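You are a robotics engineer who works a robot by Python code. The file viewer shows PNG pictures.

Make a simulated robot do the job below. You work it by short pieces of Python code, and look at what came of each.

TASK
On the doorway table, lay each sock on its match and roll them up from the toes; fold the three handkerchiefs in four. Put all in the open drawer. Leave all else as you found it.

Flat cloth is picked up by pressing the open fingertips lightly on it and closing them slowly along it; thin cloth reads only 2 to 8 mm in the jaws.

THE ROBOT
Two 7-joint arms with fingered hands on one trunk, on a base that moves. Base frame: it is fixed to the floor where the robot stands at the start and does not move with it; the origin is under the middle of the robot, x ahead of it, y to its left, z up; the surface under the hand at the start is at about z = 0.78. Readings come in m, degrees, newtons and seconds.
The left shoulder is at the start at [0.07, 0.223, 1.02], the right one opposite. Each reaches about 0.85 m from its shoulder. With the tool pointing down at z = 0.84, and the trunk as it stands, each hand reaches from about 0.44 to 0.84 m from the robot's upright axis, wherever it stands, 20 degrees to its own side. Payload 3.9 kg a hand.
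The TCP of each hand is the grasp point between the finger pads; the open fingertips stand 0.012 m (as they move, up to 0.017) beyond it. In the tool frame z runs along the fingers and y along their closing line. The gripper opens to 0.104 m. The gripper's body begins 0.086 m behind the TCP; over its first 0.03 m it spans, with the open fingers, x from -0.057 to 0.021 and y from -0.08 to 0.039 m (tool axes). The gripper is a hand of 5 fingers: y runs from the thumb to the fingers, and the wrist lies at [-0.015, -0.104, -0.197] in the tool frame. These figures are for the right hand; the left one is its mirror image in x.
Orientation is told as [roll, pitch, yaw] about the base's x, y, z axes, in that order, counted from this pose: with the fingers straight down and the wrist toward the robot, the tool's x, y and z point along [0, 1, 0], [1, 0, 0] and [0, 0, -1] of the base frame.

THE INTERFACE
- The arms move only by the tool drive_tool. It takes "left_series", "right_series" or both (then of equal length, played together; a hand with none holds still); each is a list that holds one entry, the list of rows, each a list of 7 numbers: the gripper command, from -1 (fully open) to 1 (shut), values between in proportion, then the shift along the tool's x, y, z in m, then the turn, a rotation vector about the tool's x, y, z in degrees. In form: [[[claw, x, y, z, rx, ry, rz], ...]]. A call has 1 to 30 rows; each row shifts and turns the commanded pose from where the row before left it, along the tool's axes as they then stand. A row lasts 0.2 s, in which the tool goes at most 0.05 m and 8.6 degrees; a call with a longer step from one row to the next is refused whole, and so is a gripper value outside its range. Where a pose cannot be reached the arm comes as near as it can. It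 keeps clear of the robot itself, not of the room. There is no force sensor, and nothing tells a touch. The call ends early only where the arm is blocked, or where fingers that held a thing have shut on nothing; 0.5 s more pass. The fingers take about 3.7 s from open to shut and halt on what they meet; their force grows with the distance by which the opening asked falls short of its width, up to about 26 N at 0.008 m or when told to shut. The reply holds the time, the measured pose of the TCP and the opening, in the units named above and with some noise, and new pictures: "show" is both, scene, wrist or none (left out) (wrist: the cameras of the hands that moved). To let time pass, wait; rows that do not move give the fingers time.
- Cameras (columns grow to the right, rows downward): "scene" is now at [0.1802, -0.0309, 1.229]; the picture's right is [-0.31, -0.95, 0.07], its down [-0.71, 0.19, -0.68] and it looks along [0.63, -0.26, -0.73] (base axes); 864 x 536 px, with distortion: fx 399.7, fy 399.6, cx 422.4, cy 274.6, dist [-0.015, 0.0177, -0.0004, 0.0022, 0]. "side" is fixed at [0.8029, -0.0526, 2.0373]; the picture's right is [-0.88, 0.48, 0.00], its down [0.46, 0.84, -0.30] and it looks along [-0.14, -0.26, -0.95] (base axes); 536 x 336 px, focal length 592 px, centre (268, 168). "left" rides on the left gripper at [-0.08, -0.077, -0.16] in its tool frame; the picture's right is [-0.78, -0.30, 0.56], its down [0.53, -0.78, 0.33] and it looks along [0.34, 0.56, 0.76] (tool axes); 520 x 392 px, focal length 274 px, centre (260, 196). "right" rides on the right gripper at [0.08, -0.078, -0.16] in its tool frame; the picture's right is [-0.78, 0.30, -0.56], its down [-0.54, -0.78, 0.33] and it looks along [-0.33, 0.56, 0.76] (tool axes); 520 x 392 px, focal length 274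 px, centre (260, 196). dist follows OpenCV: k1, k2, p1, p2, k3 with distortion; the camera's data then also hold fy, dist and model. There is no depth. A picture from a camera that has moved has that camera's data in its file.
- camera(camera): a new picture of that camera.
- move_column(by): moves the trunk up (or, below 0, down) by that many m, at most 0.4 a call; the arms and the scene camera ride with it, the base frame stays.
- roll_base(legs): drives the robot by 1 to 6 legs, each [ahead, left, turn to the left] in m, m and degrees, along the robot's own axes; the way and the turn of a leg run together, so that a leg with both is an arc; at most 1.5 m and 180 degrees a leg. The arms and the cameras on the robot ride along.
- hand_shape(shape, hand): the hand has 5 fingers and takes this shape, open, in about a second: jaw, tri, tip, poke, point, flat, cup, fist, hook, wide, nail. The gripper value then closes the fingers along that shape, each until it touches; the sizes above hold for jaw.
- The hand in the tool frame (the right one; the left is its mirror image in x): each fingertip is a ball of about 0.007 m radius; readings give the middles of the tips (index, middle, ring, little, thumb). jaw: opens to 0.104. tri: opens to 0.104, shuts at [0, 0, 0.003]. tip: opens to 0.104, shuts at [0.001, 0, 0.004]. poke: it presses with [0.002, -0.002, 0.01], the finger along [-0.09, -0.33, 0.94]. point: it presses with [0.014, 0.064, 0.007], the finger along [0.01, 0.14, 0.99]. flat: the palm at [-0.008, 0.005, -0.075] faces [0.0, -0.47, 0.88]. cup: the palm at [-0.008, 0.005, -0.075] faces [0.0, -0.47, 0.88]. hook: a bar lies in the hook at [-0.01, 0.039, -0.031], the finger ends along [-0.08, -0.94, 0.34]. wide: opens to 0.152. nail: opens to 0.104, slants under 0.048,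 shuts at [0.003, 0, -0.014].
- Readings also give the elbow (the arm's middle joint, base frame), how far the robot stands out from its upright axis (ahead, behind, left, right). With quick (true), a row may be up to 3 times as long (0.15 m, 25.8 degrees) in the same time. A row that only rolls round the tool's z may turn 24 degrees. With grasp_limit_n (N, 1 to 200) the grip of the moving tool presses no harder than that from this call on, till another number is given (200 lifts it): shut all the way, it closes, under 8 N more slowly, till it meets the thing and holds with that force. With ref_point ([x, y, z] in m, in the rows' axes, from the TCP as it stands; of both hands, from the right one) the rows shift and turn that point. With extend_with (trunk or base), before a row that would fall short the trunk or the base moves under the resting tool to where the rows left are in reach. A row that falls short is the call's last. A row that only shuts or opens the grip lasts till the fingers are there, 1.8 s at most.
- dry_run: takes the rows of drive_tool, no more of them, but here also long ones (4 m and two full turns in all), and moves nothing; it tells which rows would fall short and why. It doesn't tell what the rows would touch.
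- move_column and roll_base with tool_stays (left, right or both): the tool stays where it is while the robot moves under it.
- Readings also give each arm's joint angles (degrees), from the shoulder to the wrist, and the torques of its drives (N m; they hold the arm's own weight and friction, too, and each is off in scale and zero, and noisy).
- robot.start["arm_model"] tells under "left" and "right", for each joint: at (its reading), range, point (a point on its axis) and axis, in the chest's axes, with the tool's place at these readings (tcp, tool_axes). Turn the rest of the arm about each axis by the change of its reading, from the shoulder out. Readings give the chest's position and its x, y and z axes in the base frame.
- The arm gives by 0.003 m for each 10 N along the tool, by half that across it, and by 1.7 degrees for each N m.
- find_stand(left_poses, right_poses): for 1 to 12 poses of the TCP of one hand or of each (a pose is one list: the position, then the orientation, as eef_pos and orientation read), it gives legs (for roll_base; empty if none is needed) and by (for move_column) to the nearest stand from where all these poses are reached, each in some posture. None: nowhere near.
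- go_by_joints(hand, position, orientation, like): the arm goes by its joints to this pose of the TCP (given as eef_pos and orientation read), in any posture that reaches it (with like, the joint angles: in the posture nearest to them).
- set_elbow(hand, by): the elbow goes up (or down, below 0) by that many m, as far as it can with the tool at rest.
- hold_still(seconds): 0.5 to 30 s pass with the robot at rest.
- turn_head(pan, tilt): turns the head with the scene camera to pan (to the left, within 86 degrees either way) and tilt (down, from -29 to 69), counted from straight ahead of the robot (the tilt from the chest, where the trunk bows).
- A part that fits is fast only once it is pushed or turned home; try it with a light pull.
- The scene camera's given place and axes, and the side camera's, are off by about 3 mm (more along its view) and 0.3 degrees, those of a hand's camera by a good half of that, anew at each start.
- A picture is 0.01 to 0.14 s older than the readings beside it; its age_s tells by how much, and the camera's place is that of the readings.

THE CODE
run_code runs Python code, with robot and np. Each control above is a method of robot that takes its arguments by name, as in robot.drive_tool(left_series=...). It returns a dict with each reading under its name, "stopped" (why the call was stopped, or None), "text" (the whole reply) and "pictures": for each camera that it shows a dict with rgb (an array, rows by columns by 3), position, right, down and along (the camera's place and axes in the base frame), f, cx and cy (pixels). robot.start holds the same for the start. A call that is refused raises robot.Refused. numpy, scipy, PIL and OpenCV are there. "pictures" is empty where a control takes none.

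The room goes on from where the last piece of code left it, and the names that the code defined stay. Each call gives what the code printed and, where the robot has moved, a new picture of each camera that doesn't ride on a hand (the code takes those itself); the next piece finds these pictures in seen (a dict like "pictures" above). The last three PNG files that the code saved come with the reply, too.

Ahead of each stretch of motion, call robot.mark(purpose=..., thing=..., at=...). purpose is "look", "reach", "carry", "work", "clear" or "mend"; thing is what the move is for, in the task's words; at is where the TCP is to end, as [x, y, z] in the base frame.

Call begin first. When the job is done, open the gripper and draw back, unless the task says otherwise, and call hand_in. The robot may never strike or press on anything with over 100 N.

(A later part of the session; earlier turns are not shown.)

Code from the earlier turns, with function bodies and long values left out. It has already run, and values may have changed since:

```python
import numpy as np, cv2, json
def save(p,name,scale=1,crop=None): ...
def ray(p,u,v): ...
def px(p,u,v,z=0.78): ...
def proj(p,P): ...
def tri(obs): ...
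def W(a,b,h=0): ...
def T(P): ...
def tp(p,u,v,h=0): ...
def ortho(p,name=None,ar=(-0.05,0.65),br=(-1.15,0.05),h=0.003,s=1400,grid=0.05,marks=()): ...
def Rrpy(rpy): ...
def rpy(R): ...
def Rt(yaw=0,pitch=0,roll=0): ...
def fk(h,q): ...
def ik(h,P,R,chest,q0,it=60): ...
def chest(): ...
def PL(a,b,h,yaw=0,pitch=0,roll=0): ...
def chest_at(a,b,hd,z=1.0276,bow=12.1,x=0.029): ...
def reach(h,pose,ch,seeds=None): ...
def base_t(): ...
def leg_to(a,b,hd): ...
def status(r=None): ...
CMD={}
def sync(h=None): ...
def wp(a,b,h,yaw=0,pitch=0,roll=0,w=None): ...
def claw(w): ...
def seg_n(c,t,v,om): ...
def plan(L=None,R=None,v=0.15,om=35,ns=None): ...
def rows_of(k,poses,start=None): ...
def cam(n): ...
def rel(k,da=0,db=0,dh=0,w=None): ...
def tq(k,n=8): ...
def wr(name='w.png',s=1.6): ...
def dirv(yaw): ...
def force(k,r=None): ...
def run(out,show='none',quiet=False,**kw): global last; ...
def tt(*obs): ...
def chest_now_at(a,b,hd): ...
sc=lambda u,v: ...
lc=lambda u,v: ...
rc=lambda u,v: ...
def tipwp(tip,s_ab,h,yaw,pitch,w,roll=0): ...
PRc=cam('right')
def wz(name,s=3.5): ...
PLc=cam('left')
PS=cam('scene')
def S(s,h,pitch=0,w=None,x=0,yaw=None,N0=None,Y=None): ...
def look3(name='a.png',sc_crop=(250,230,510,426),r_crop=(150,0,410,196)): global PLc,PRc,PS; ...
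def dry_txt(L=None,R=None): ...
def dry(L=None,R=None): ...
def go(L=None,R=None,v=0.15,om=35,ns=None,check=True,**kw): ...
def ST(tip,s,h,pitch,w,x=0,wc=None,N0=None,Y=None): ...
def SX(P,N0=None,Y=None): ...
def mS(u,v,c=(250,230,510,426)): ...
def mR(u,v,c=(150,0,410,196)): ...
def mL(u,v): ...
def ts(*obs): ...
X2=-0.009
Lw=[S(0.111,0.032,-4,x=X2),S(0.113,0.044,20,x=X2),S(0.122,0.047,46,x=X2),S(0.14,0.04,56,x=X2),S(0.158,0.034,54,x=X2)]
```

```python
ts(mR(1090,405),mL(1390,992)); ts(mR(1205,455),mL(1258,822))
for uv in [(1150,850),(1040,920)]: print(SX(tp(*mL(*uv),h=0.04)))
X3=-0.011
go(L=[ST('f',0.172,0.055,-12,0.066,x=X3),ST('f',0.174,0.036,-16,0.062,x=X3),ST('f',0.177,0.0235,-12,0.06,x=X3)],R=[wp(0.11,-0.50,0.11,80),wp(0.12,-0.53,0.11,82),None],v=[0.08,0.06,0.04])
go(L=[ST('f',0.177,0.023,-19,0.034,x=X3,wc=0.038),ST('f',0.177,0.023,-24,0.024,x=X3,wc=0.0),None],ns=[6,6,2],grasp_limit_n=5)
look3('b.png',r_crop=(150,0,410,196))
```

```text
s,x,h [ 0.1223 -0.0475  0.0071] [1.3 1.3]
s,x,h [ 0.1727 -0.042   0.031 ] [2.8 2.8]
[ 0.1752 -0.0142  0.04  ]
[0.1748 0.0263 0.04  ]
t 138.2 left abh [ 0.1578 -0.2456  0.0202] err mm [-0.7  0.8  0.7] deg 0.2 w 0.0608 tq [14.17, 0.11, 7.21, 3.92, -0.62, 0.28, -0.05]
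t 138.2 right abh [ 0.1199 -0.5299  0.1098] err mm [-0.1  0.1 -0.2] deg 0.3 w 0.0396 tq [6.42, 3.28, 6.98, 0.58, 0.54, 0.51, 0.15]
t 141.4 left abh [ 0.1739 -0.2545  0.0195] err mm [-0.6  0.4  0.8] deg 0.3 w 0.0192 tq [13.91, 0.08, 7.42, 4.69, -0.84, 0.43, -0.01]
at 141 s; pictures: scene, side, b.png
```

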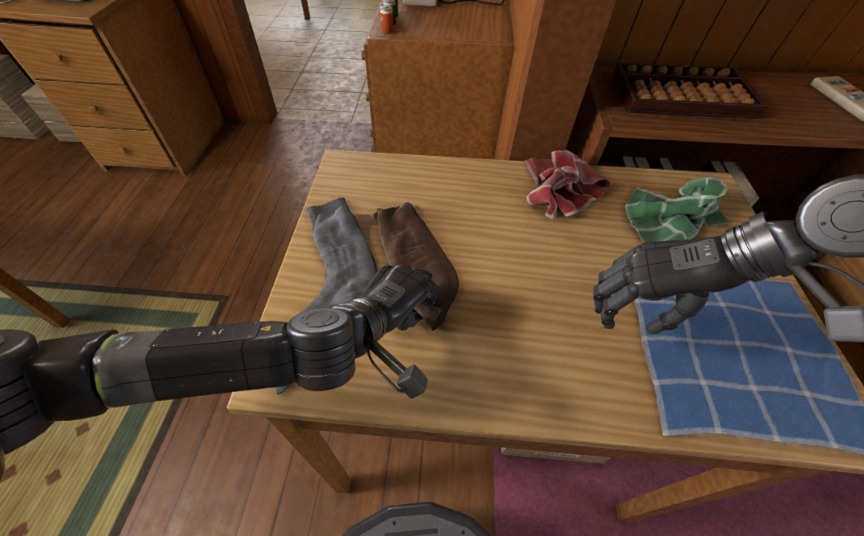

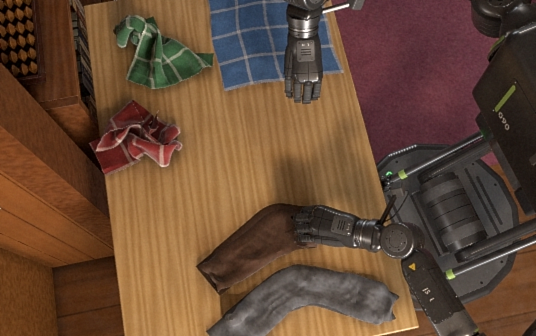

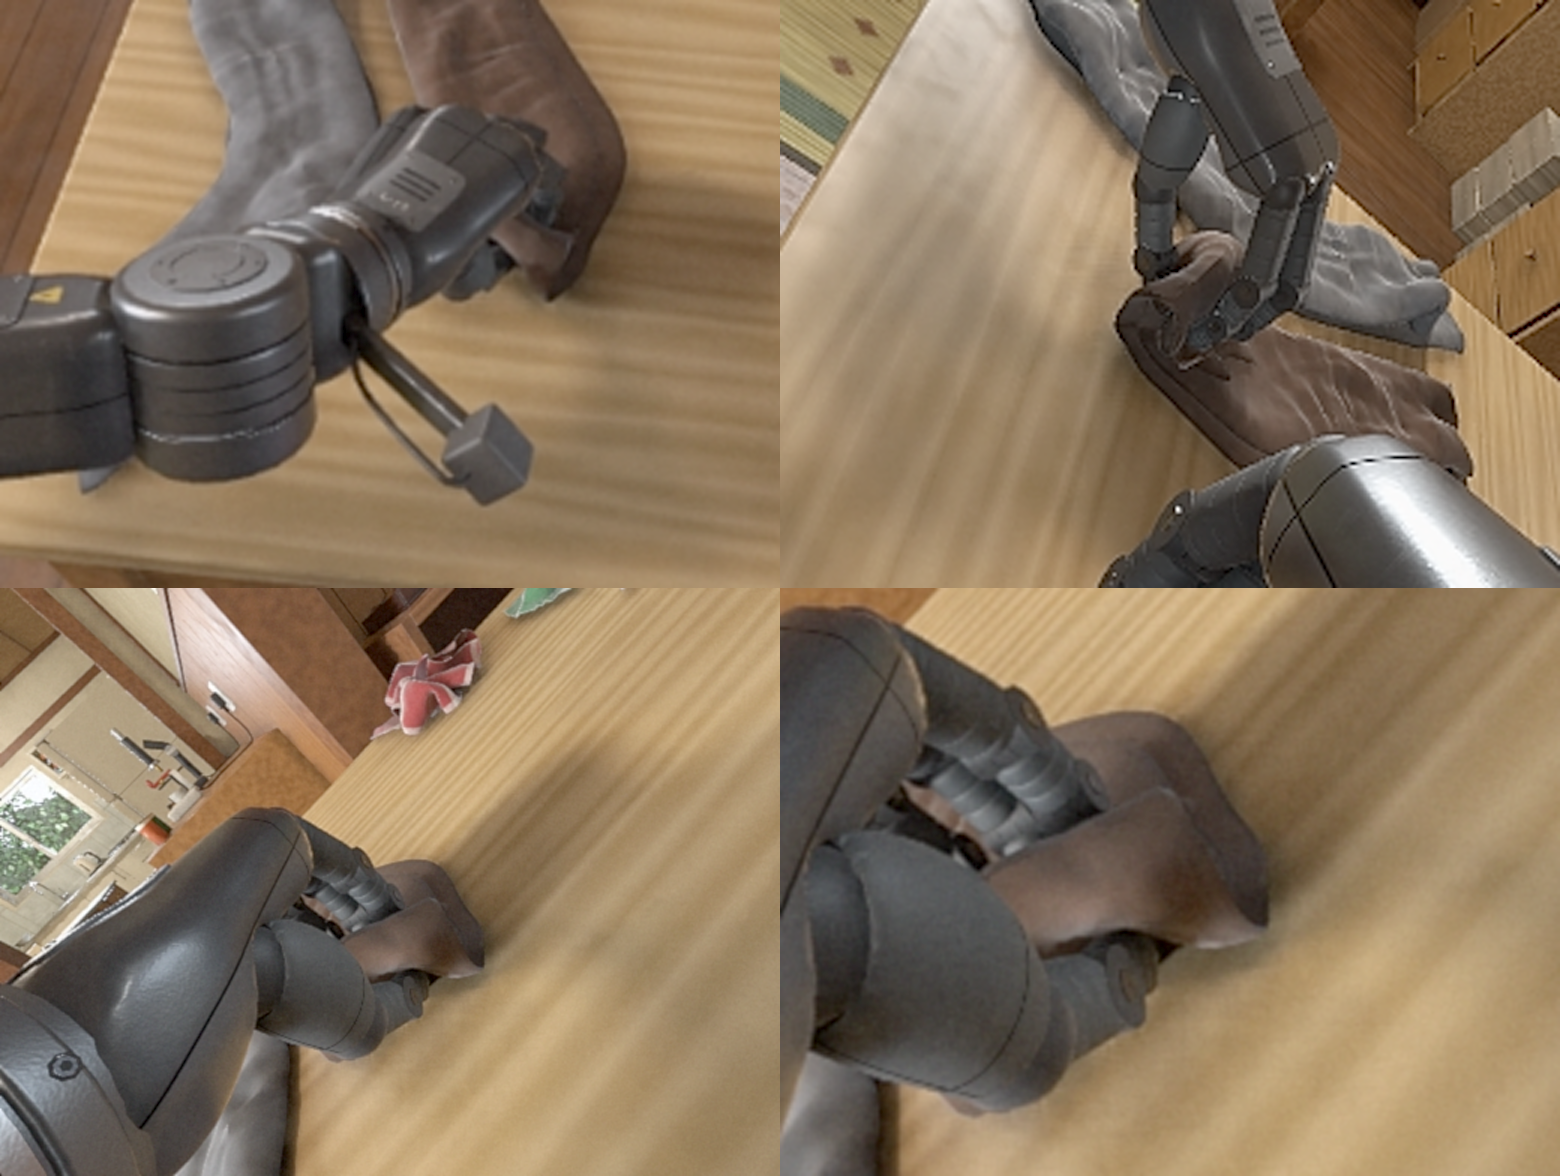

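```python
p0=np.array([0.174,-0.2545]); p1=p0+np.array([-0.06,-0.025])
Lw=[wp(*(p0+np.array([-0.012,-0.004])),0.027,-28,-18),wp(*p1,0.033,-27,-6),
    wp(*(p1+np.array([0.008,-0.004])),0.049,-18,18),wp(*(p1+np.array([0.026,-0.009])),0.054,-5,42),
    wp(*(p1+np.array([0.052,-0.009])),0.047,9,53),wp(*(p1+np.array([0.073,-0.004])),0.04,18,50)]
go(L=Lw,v=0.07)
look3('a.png')
```

```text
t 148.2 left abh [ 0.187  -0.2829  0.0395] err mm [ 0.   0.6 -0.5] deg 0.3 w 0.0144 tq [18.49, -0.9, 6.65, 2.67, 0.05, 0.08, 0.02]
at 148 s; pictures: scene, side, a.png
```

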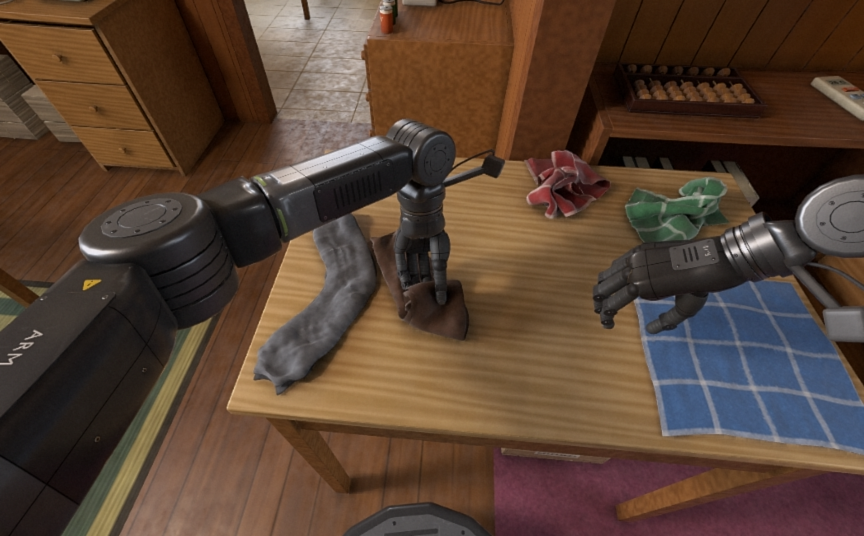

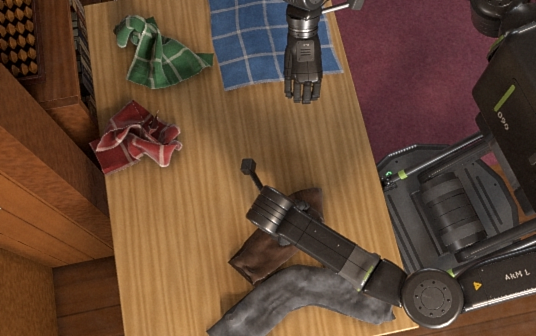

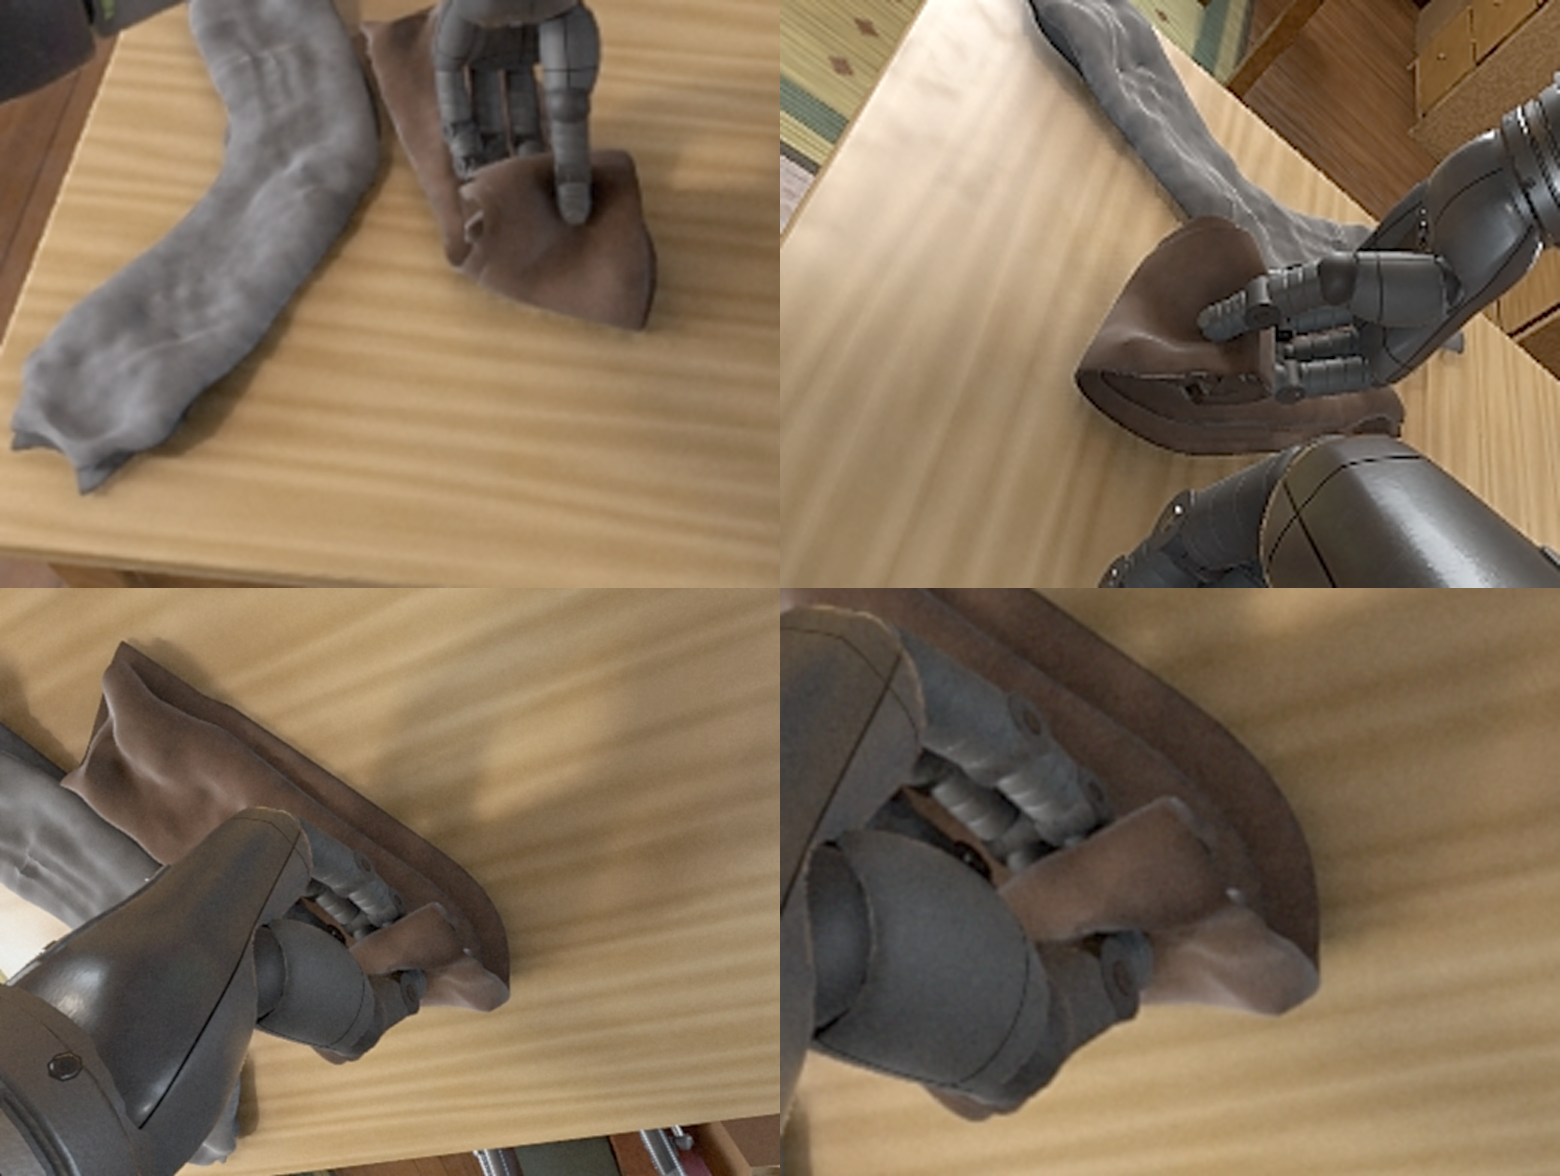

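```python
a=ortho(PLc,None,ar=(0.05,0.42),br=(-0.40,-0.08),s=2200,h=0.015,grid=0.05)
b=ortho(PS,None,ar=(0.05,0.42),br=(-0.40,-0.08),s=2200,h=0.03,grid=0.05)
save((255*(np.hstack([a,b])/255.)**0.7).astype(np.uint8),'a.png')
```

```text
at 148 s; pictures: a.png
```

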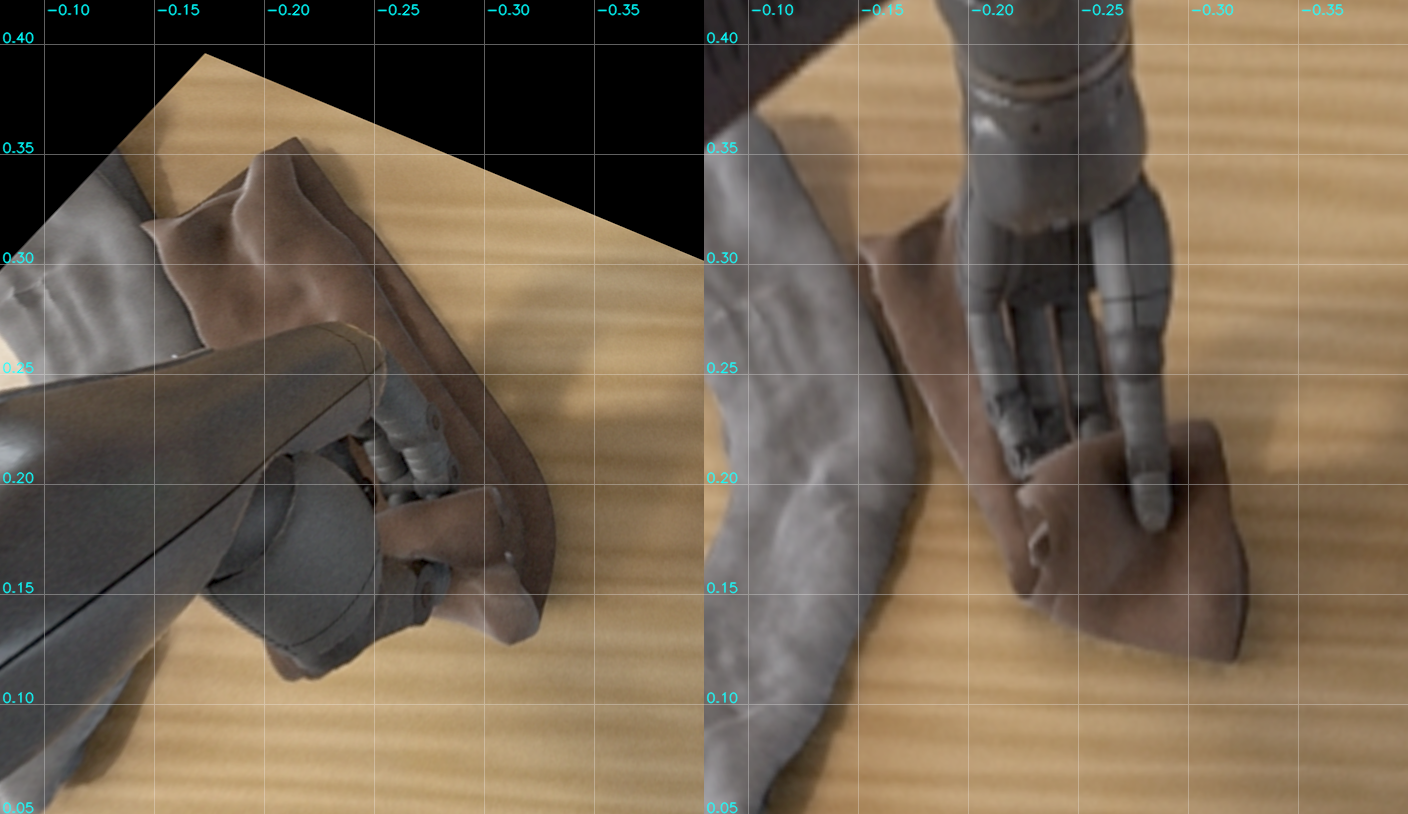

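```python
N1=np.array([0.188,-0.280]); Y1=25
k=dict(N0=N1,Y=Y1)
go(L=[S(0.0,0.035,41,**k)],v=0.05)
CMD['left'][2]=0.018
go(L=[ST('t',-0.012,0.036,16,0.04,**k),ST('t',-0.011,0.028,-2,0.054,**k),S(0.016,0.07,-2,0.07,**k),S(-0.012,0.085,-6,0.098,**k)],v=[0.05,0.05,0.08,0.08],ns=[6,4,0,0])
look3('a.png')
def orth2(name,ar,br,h1=0.03,h2=0.03,s=2200,hand='left'):
    a=ortho(PLc if hand=='left' else PRc,None,ar=ar,br=br,s=s,h=h1,grid=0.05); b=ortho(cam('side'),None,ar=ar,br=br,s=s,h=h2,grid=0.05)
    save((255*(np.hstack([a,b])/255.)**0.7).astype(np.uint8),name)
orth2('b.png',(0.05,0.42),(-0.40,-0.08))
```

```text
t 149.0 left abh [ 0.188  -0.2792  0.0348] err mm [-0.   0.8 -0.2] deg 0.2 w 0.0144 tq [18.91, -1.31, 7.1, 2.55, -0.12, 0.15, 0.02]
t 153.1 left abh [ 0.1769 -0.285   0.0857] err mm [-0.2  0.1  0.7] deg 0.2 w 0.0968 tq [15.45, -0.48, 7.55, 0.83, -0.78, -0.24, -0.03]
at 153 s; pictures: scene, side, a.png, b.png
```

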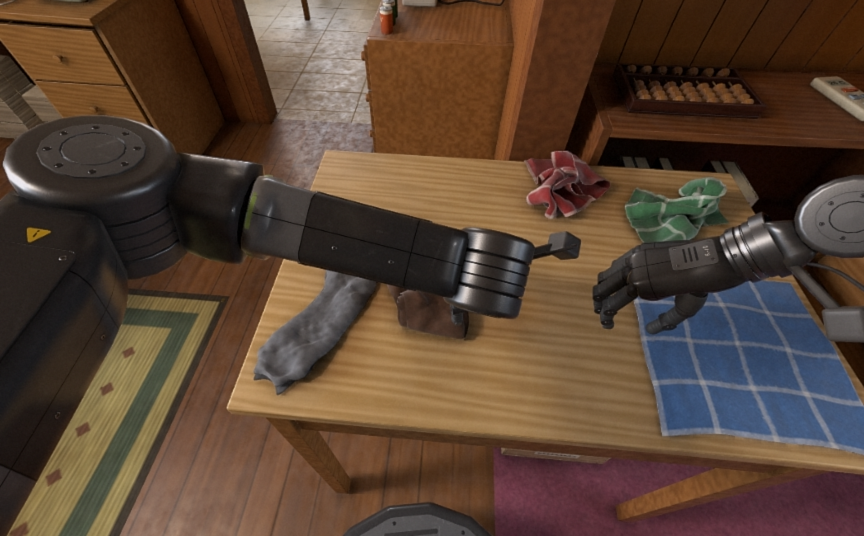

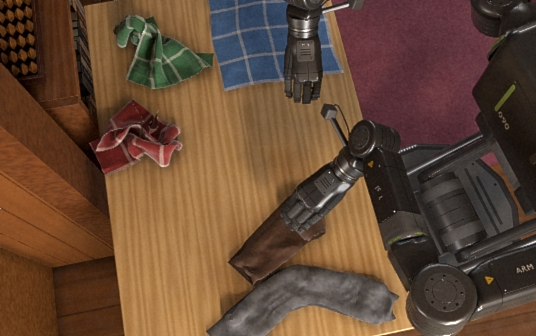

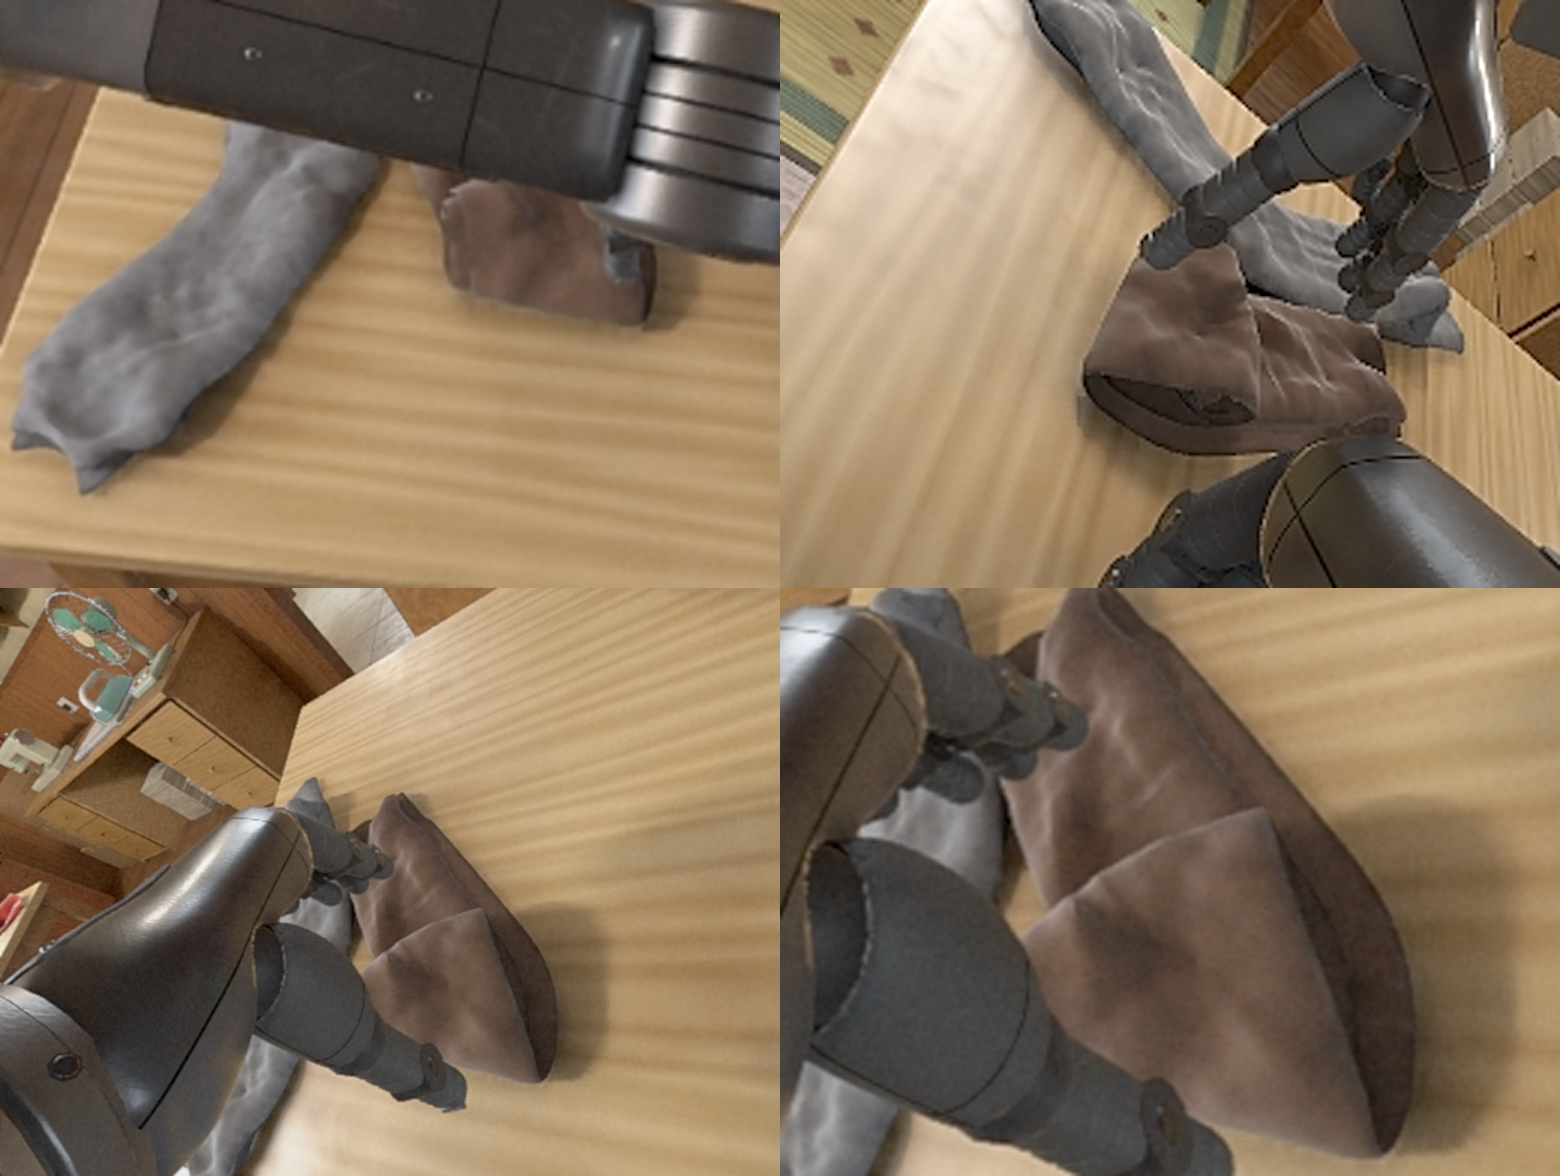

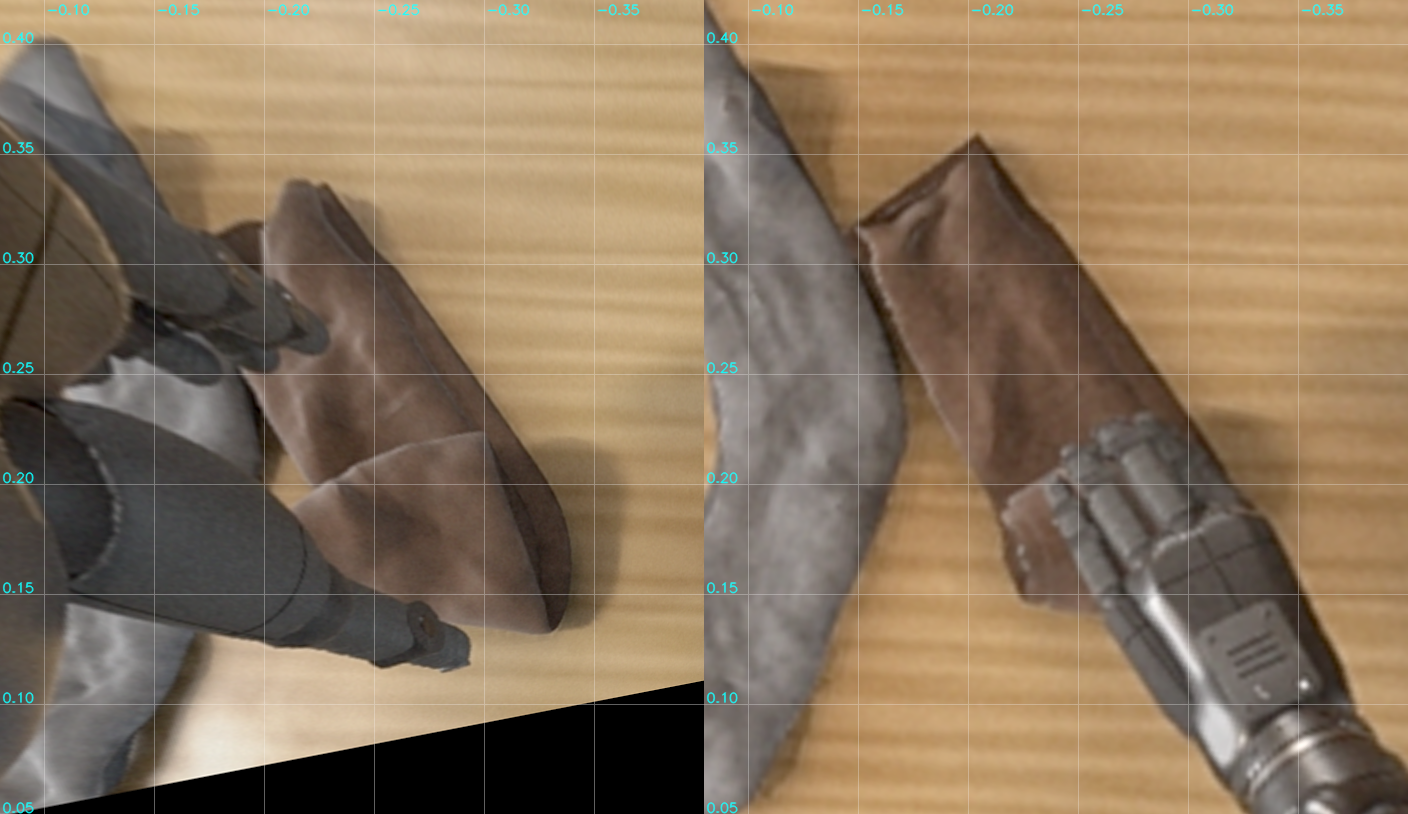

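```python
def grip_roll(F,Y,Lp,hf=0.025,wg=0.028,lim=5,top=0.06):
    """F: front of the packet (ab); Lp: its length. Fingers on its front top, thumb behind on the table."""
    k=dict(N0=np.array(F),Y=Y); w0=min(0.1,Lp+0.008); dh=hf-0.0085
    p0=-np.degrees(np.arcsin(dh/(w0+0.014))); wm=(w0+wg)/2-0.005; pm=-np.degrees(np.arcsin(dh/(wm+0.014))); p2=-np.degrees(np.arcsin(min(0.55,dh/(wg+0.014))))
    go(L=[ST('f',-0.004,top,p0,w0+0.004,**k),ST('f',-0.002,hf+0.013,p0-3,w0+0.002,**k),ST('f',0.001,hf,p0,w0,**k)],v=[0.08,0.06,0.04])
    go(L=[ST('f',0.001,hf,pm,wm,wc=wm+0.004,**k),ST('f',0.001,hf,p2,wg,wc=0.0,**k),None],ns=[int(np.ceil((w0-wm)/0.0052)),int(np.ceil((wm-wg)/0.005))+1,2],grasp_limit_n=lim)
    return T(CMD['left'][0]),p2
P,p2=grip_roll((0.211,-0.272),18,0.076,hf=0.026,wg=0.028)
look3('a.png'); print(P,p2)
```

```text
t 155.0 left abh [ 0.1648 -0.2869  0.0207] err mm [-0.6 -0.1 -0.3] deg 0.3 w 0.0852 tq [14.97, -0.28, 7.36, 2.07, -0.82, -0.33, 0.0]
t 158.6 left abh [ 0.1913 -0.2779  0.0209] err mm [-1.   0.2  0.2] deg 0.3 w 0.0296 tq [14.88, -1.13, 6.91, 2.11, -0.92, -0.42, -0.02]
[ 0.19228931 -0.27807947  0.02070443] -24.624318352164067
at 159 s; pictures: scene, side, a.png
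```

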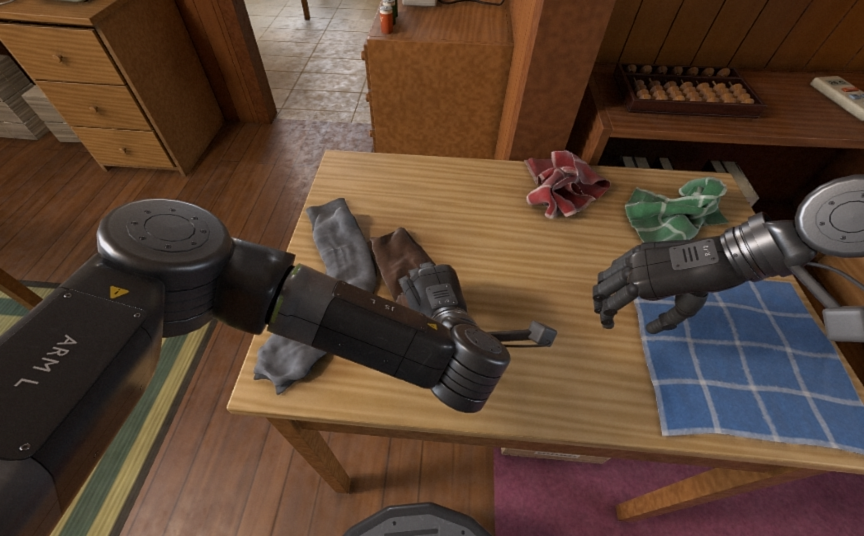

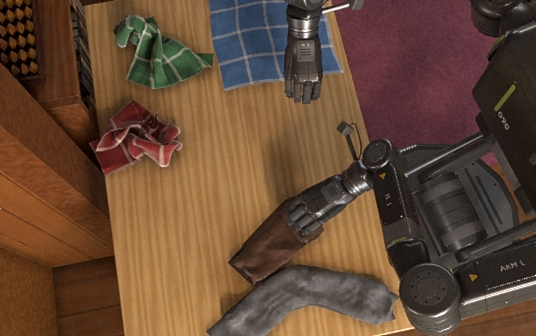

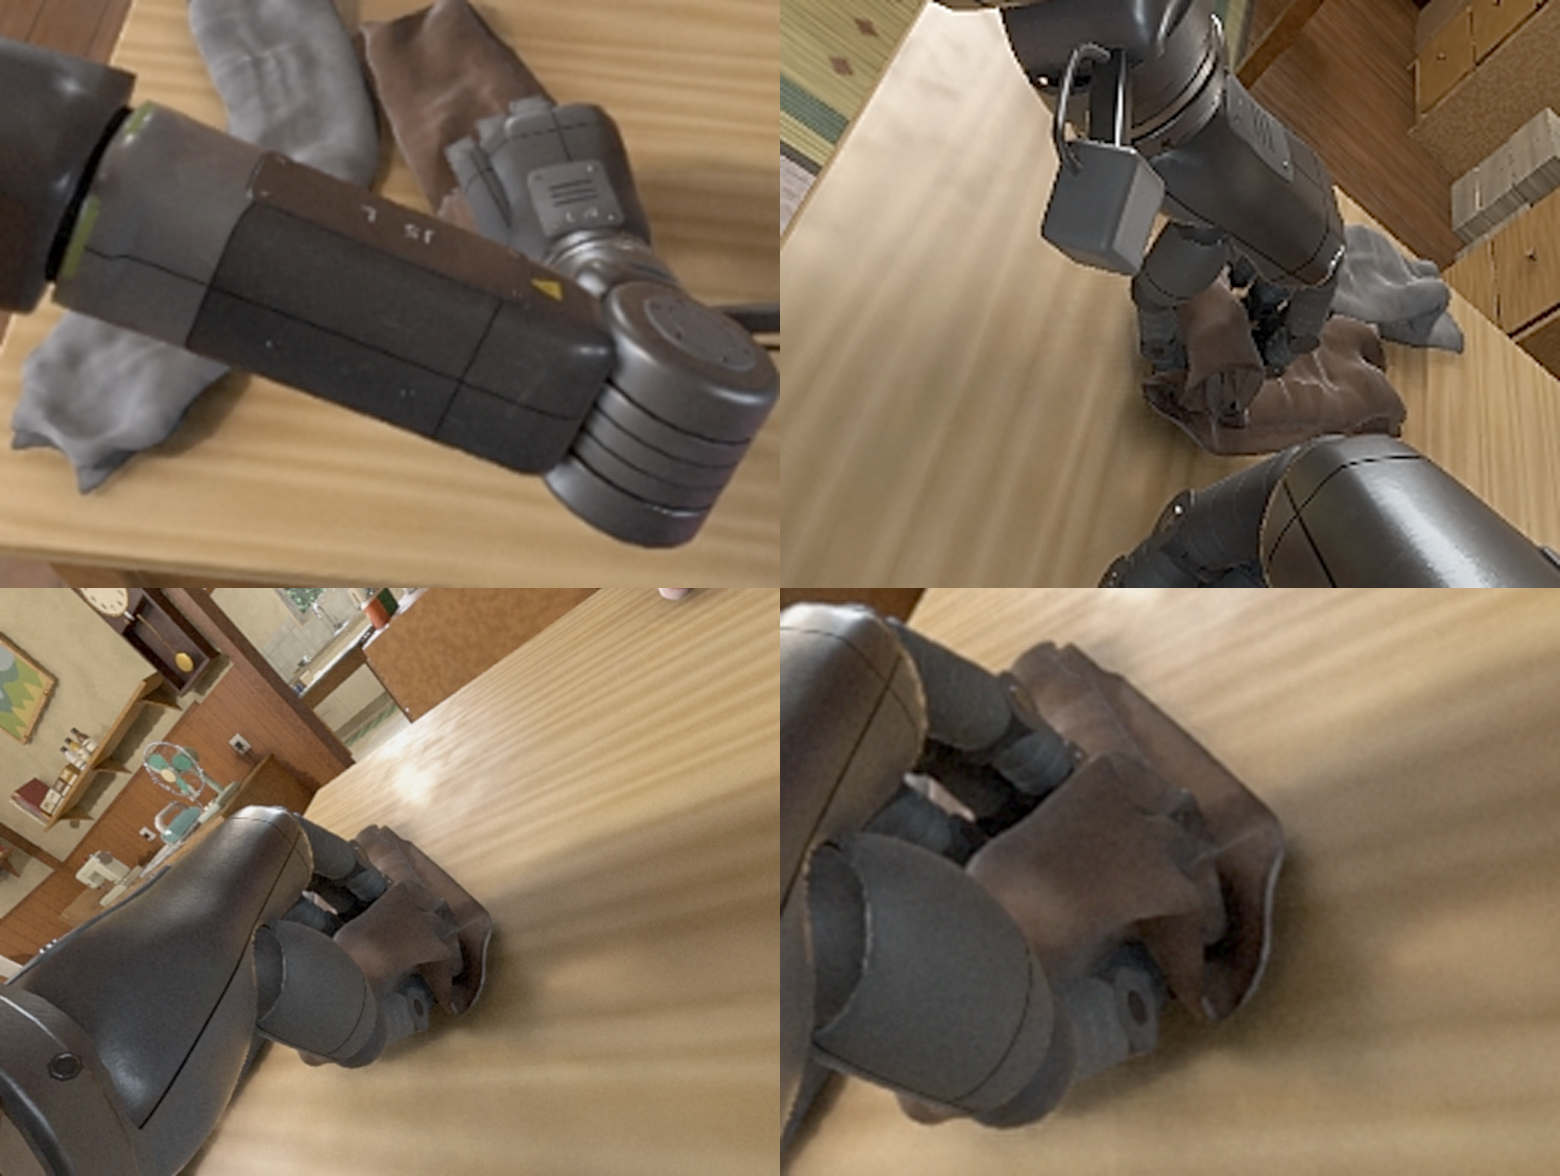

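```python
p0=P[:2].copy(); p1=p0+np.array([-0.05,-0.036]); dv=dirv(29)
Lw=[wp(*(p0+np.array([-0.012,-0.008])),0.029,19,-18),wp(*p1,0.036,22,-4),
    wp(*(p1+0.008*dv),0.052,25,20),wp(*(p1+0.024*dv),0.058,28,43),
    wp(*(p1+0.046*dv),0.052,30,55),wp(*(p1+0.064*dv),0.044,30,54)]
go(L=Lw,v=0.08)
look3('a.png')
```

```text
t 162.5 left abh [ 0.1975 -0.2826  0.0438] err mm [-0.7  0.5 -0.2] deg 0.2 w 0.0184 tq [19.04, -2.34, 6.18, 3.39, 0.15, 0.09, -0.02]
at 163 s; pictures: scene, side, a.png
```

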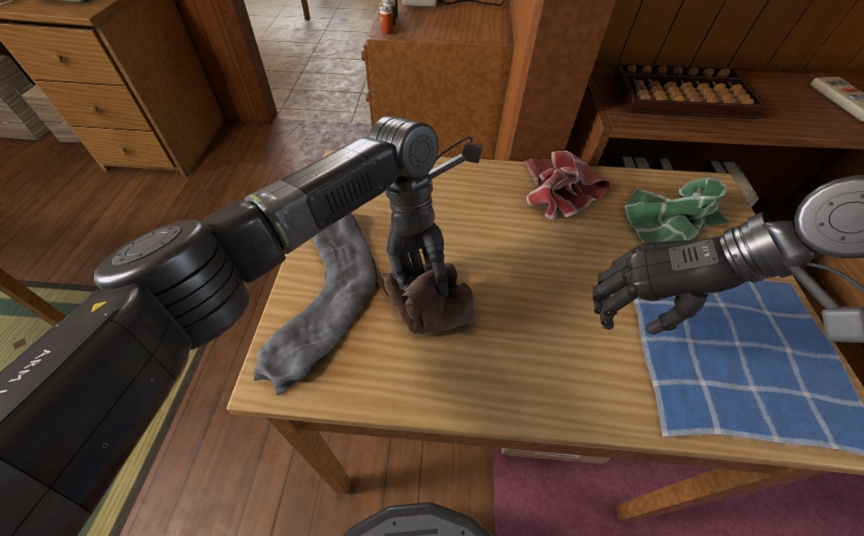

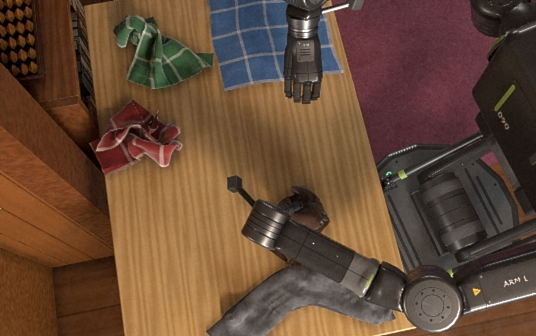

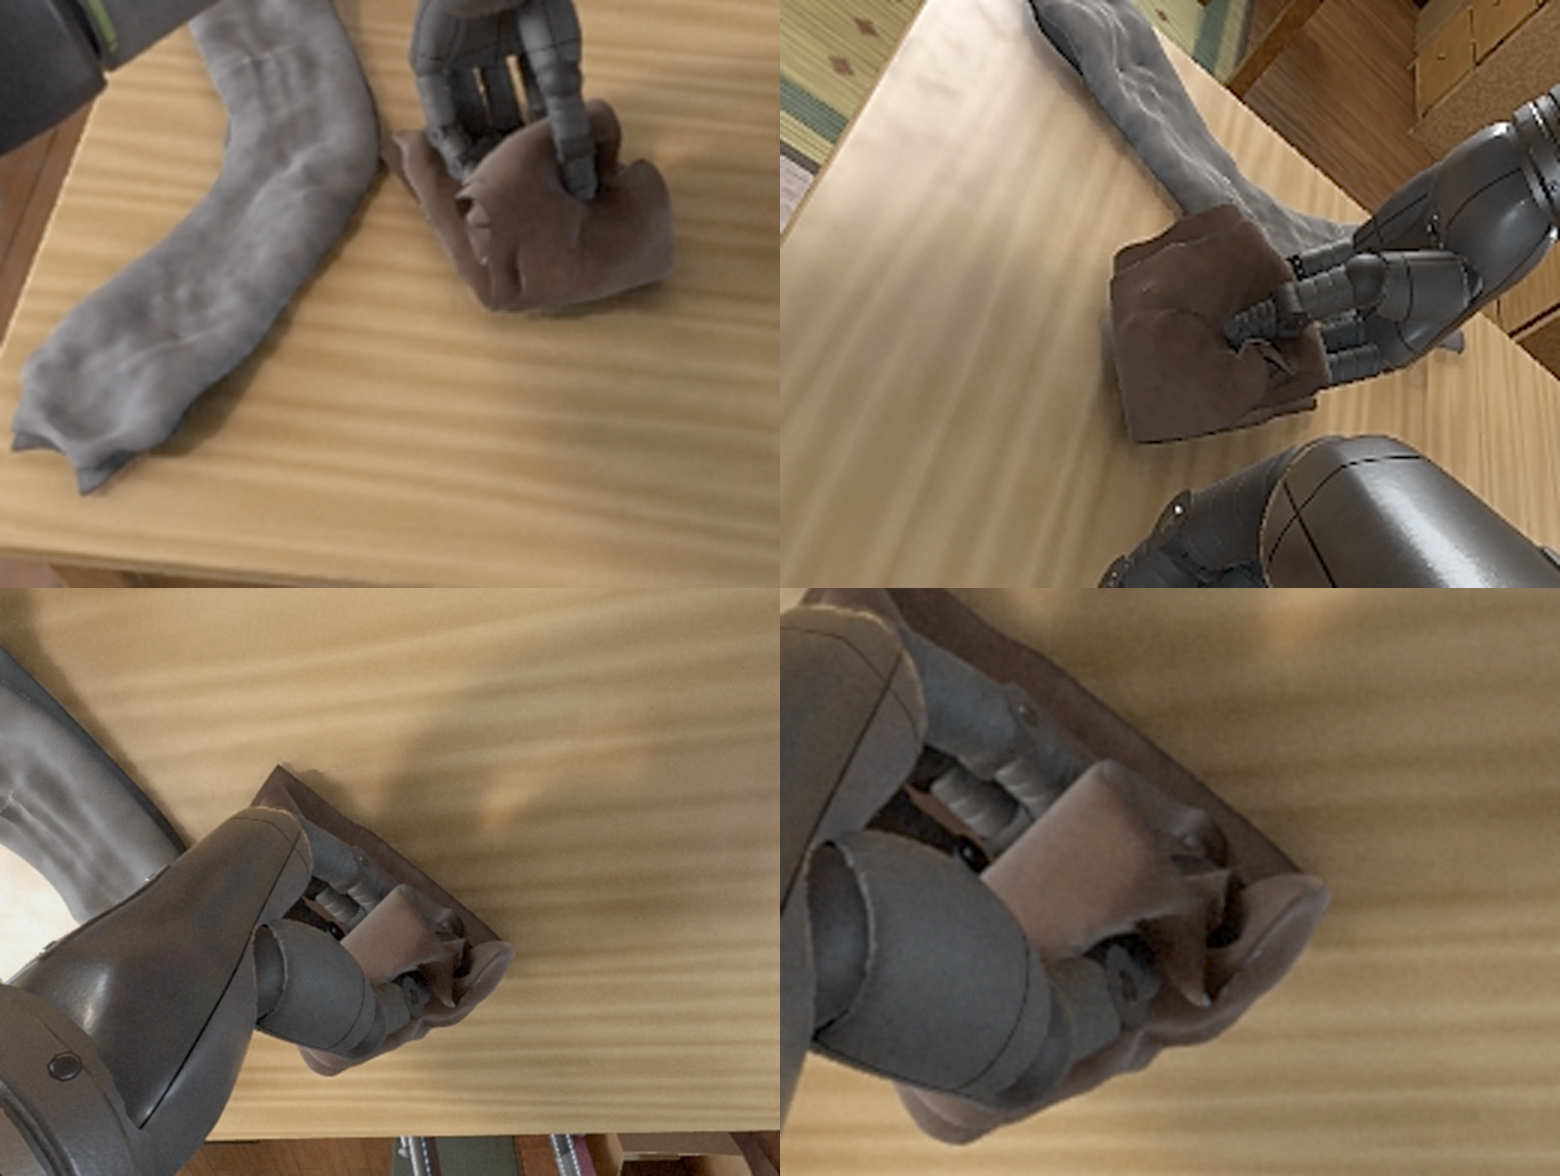

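```python
def let_roll(Nn,Y,h=0.038,w0=0.02,wend=0.098,top=0.092,back=0.012):
    k=dict(N0=np.array(Nn),Y=Y)
    go(L=[S(0.0,h,42,**k)],v=0.05,quiet=True)
    CMD['left'][2]=w0
    go(L=[ST('t',-0.013,h+0.003,16,w0+0.024,**k),ST('t',-0.012,h-0.005,-2,w0+0.04,**k),S(0.018,top-0.015,-2,w0+0.055,**k),S(-back,top,-6,wend,**k)],v=[0.05,0.05,0.08,0.08],ns=[6,4,0,0])
let_roll((0.199,-0.282),30,h=0.039)
look3('a.png'); orth2('b.png',(0.05,0.36),(-0.40,-0.12),0.035,0.035,s=2600)
```

```text
t 169.7 left abh [ 0.1878 -0.288   0.0927] err mm [-0.8  0.   0.7] deg 0.3 w 0.0948 tq [16.27, -1.35, 7.8, 1.8, -0.79, -0.2, -0.05]
at 170 s; pictures: scene, side, a.png, b.png
```

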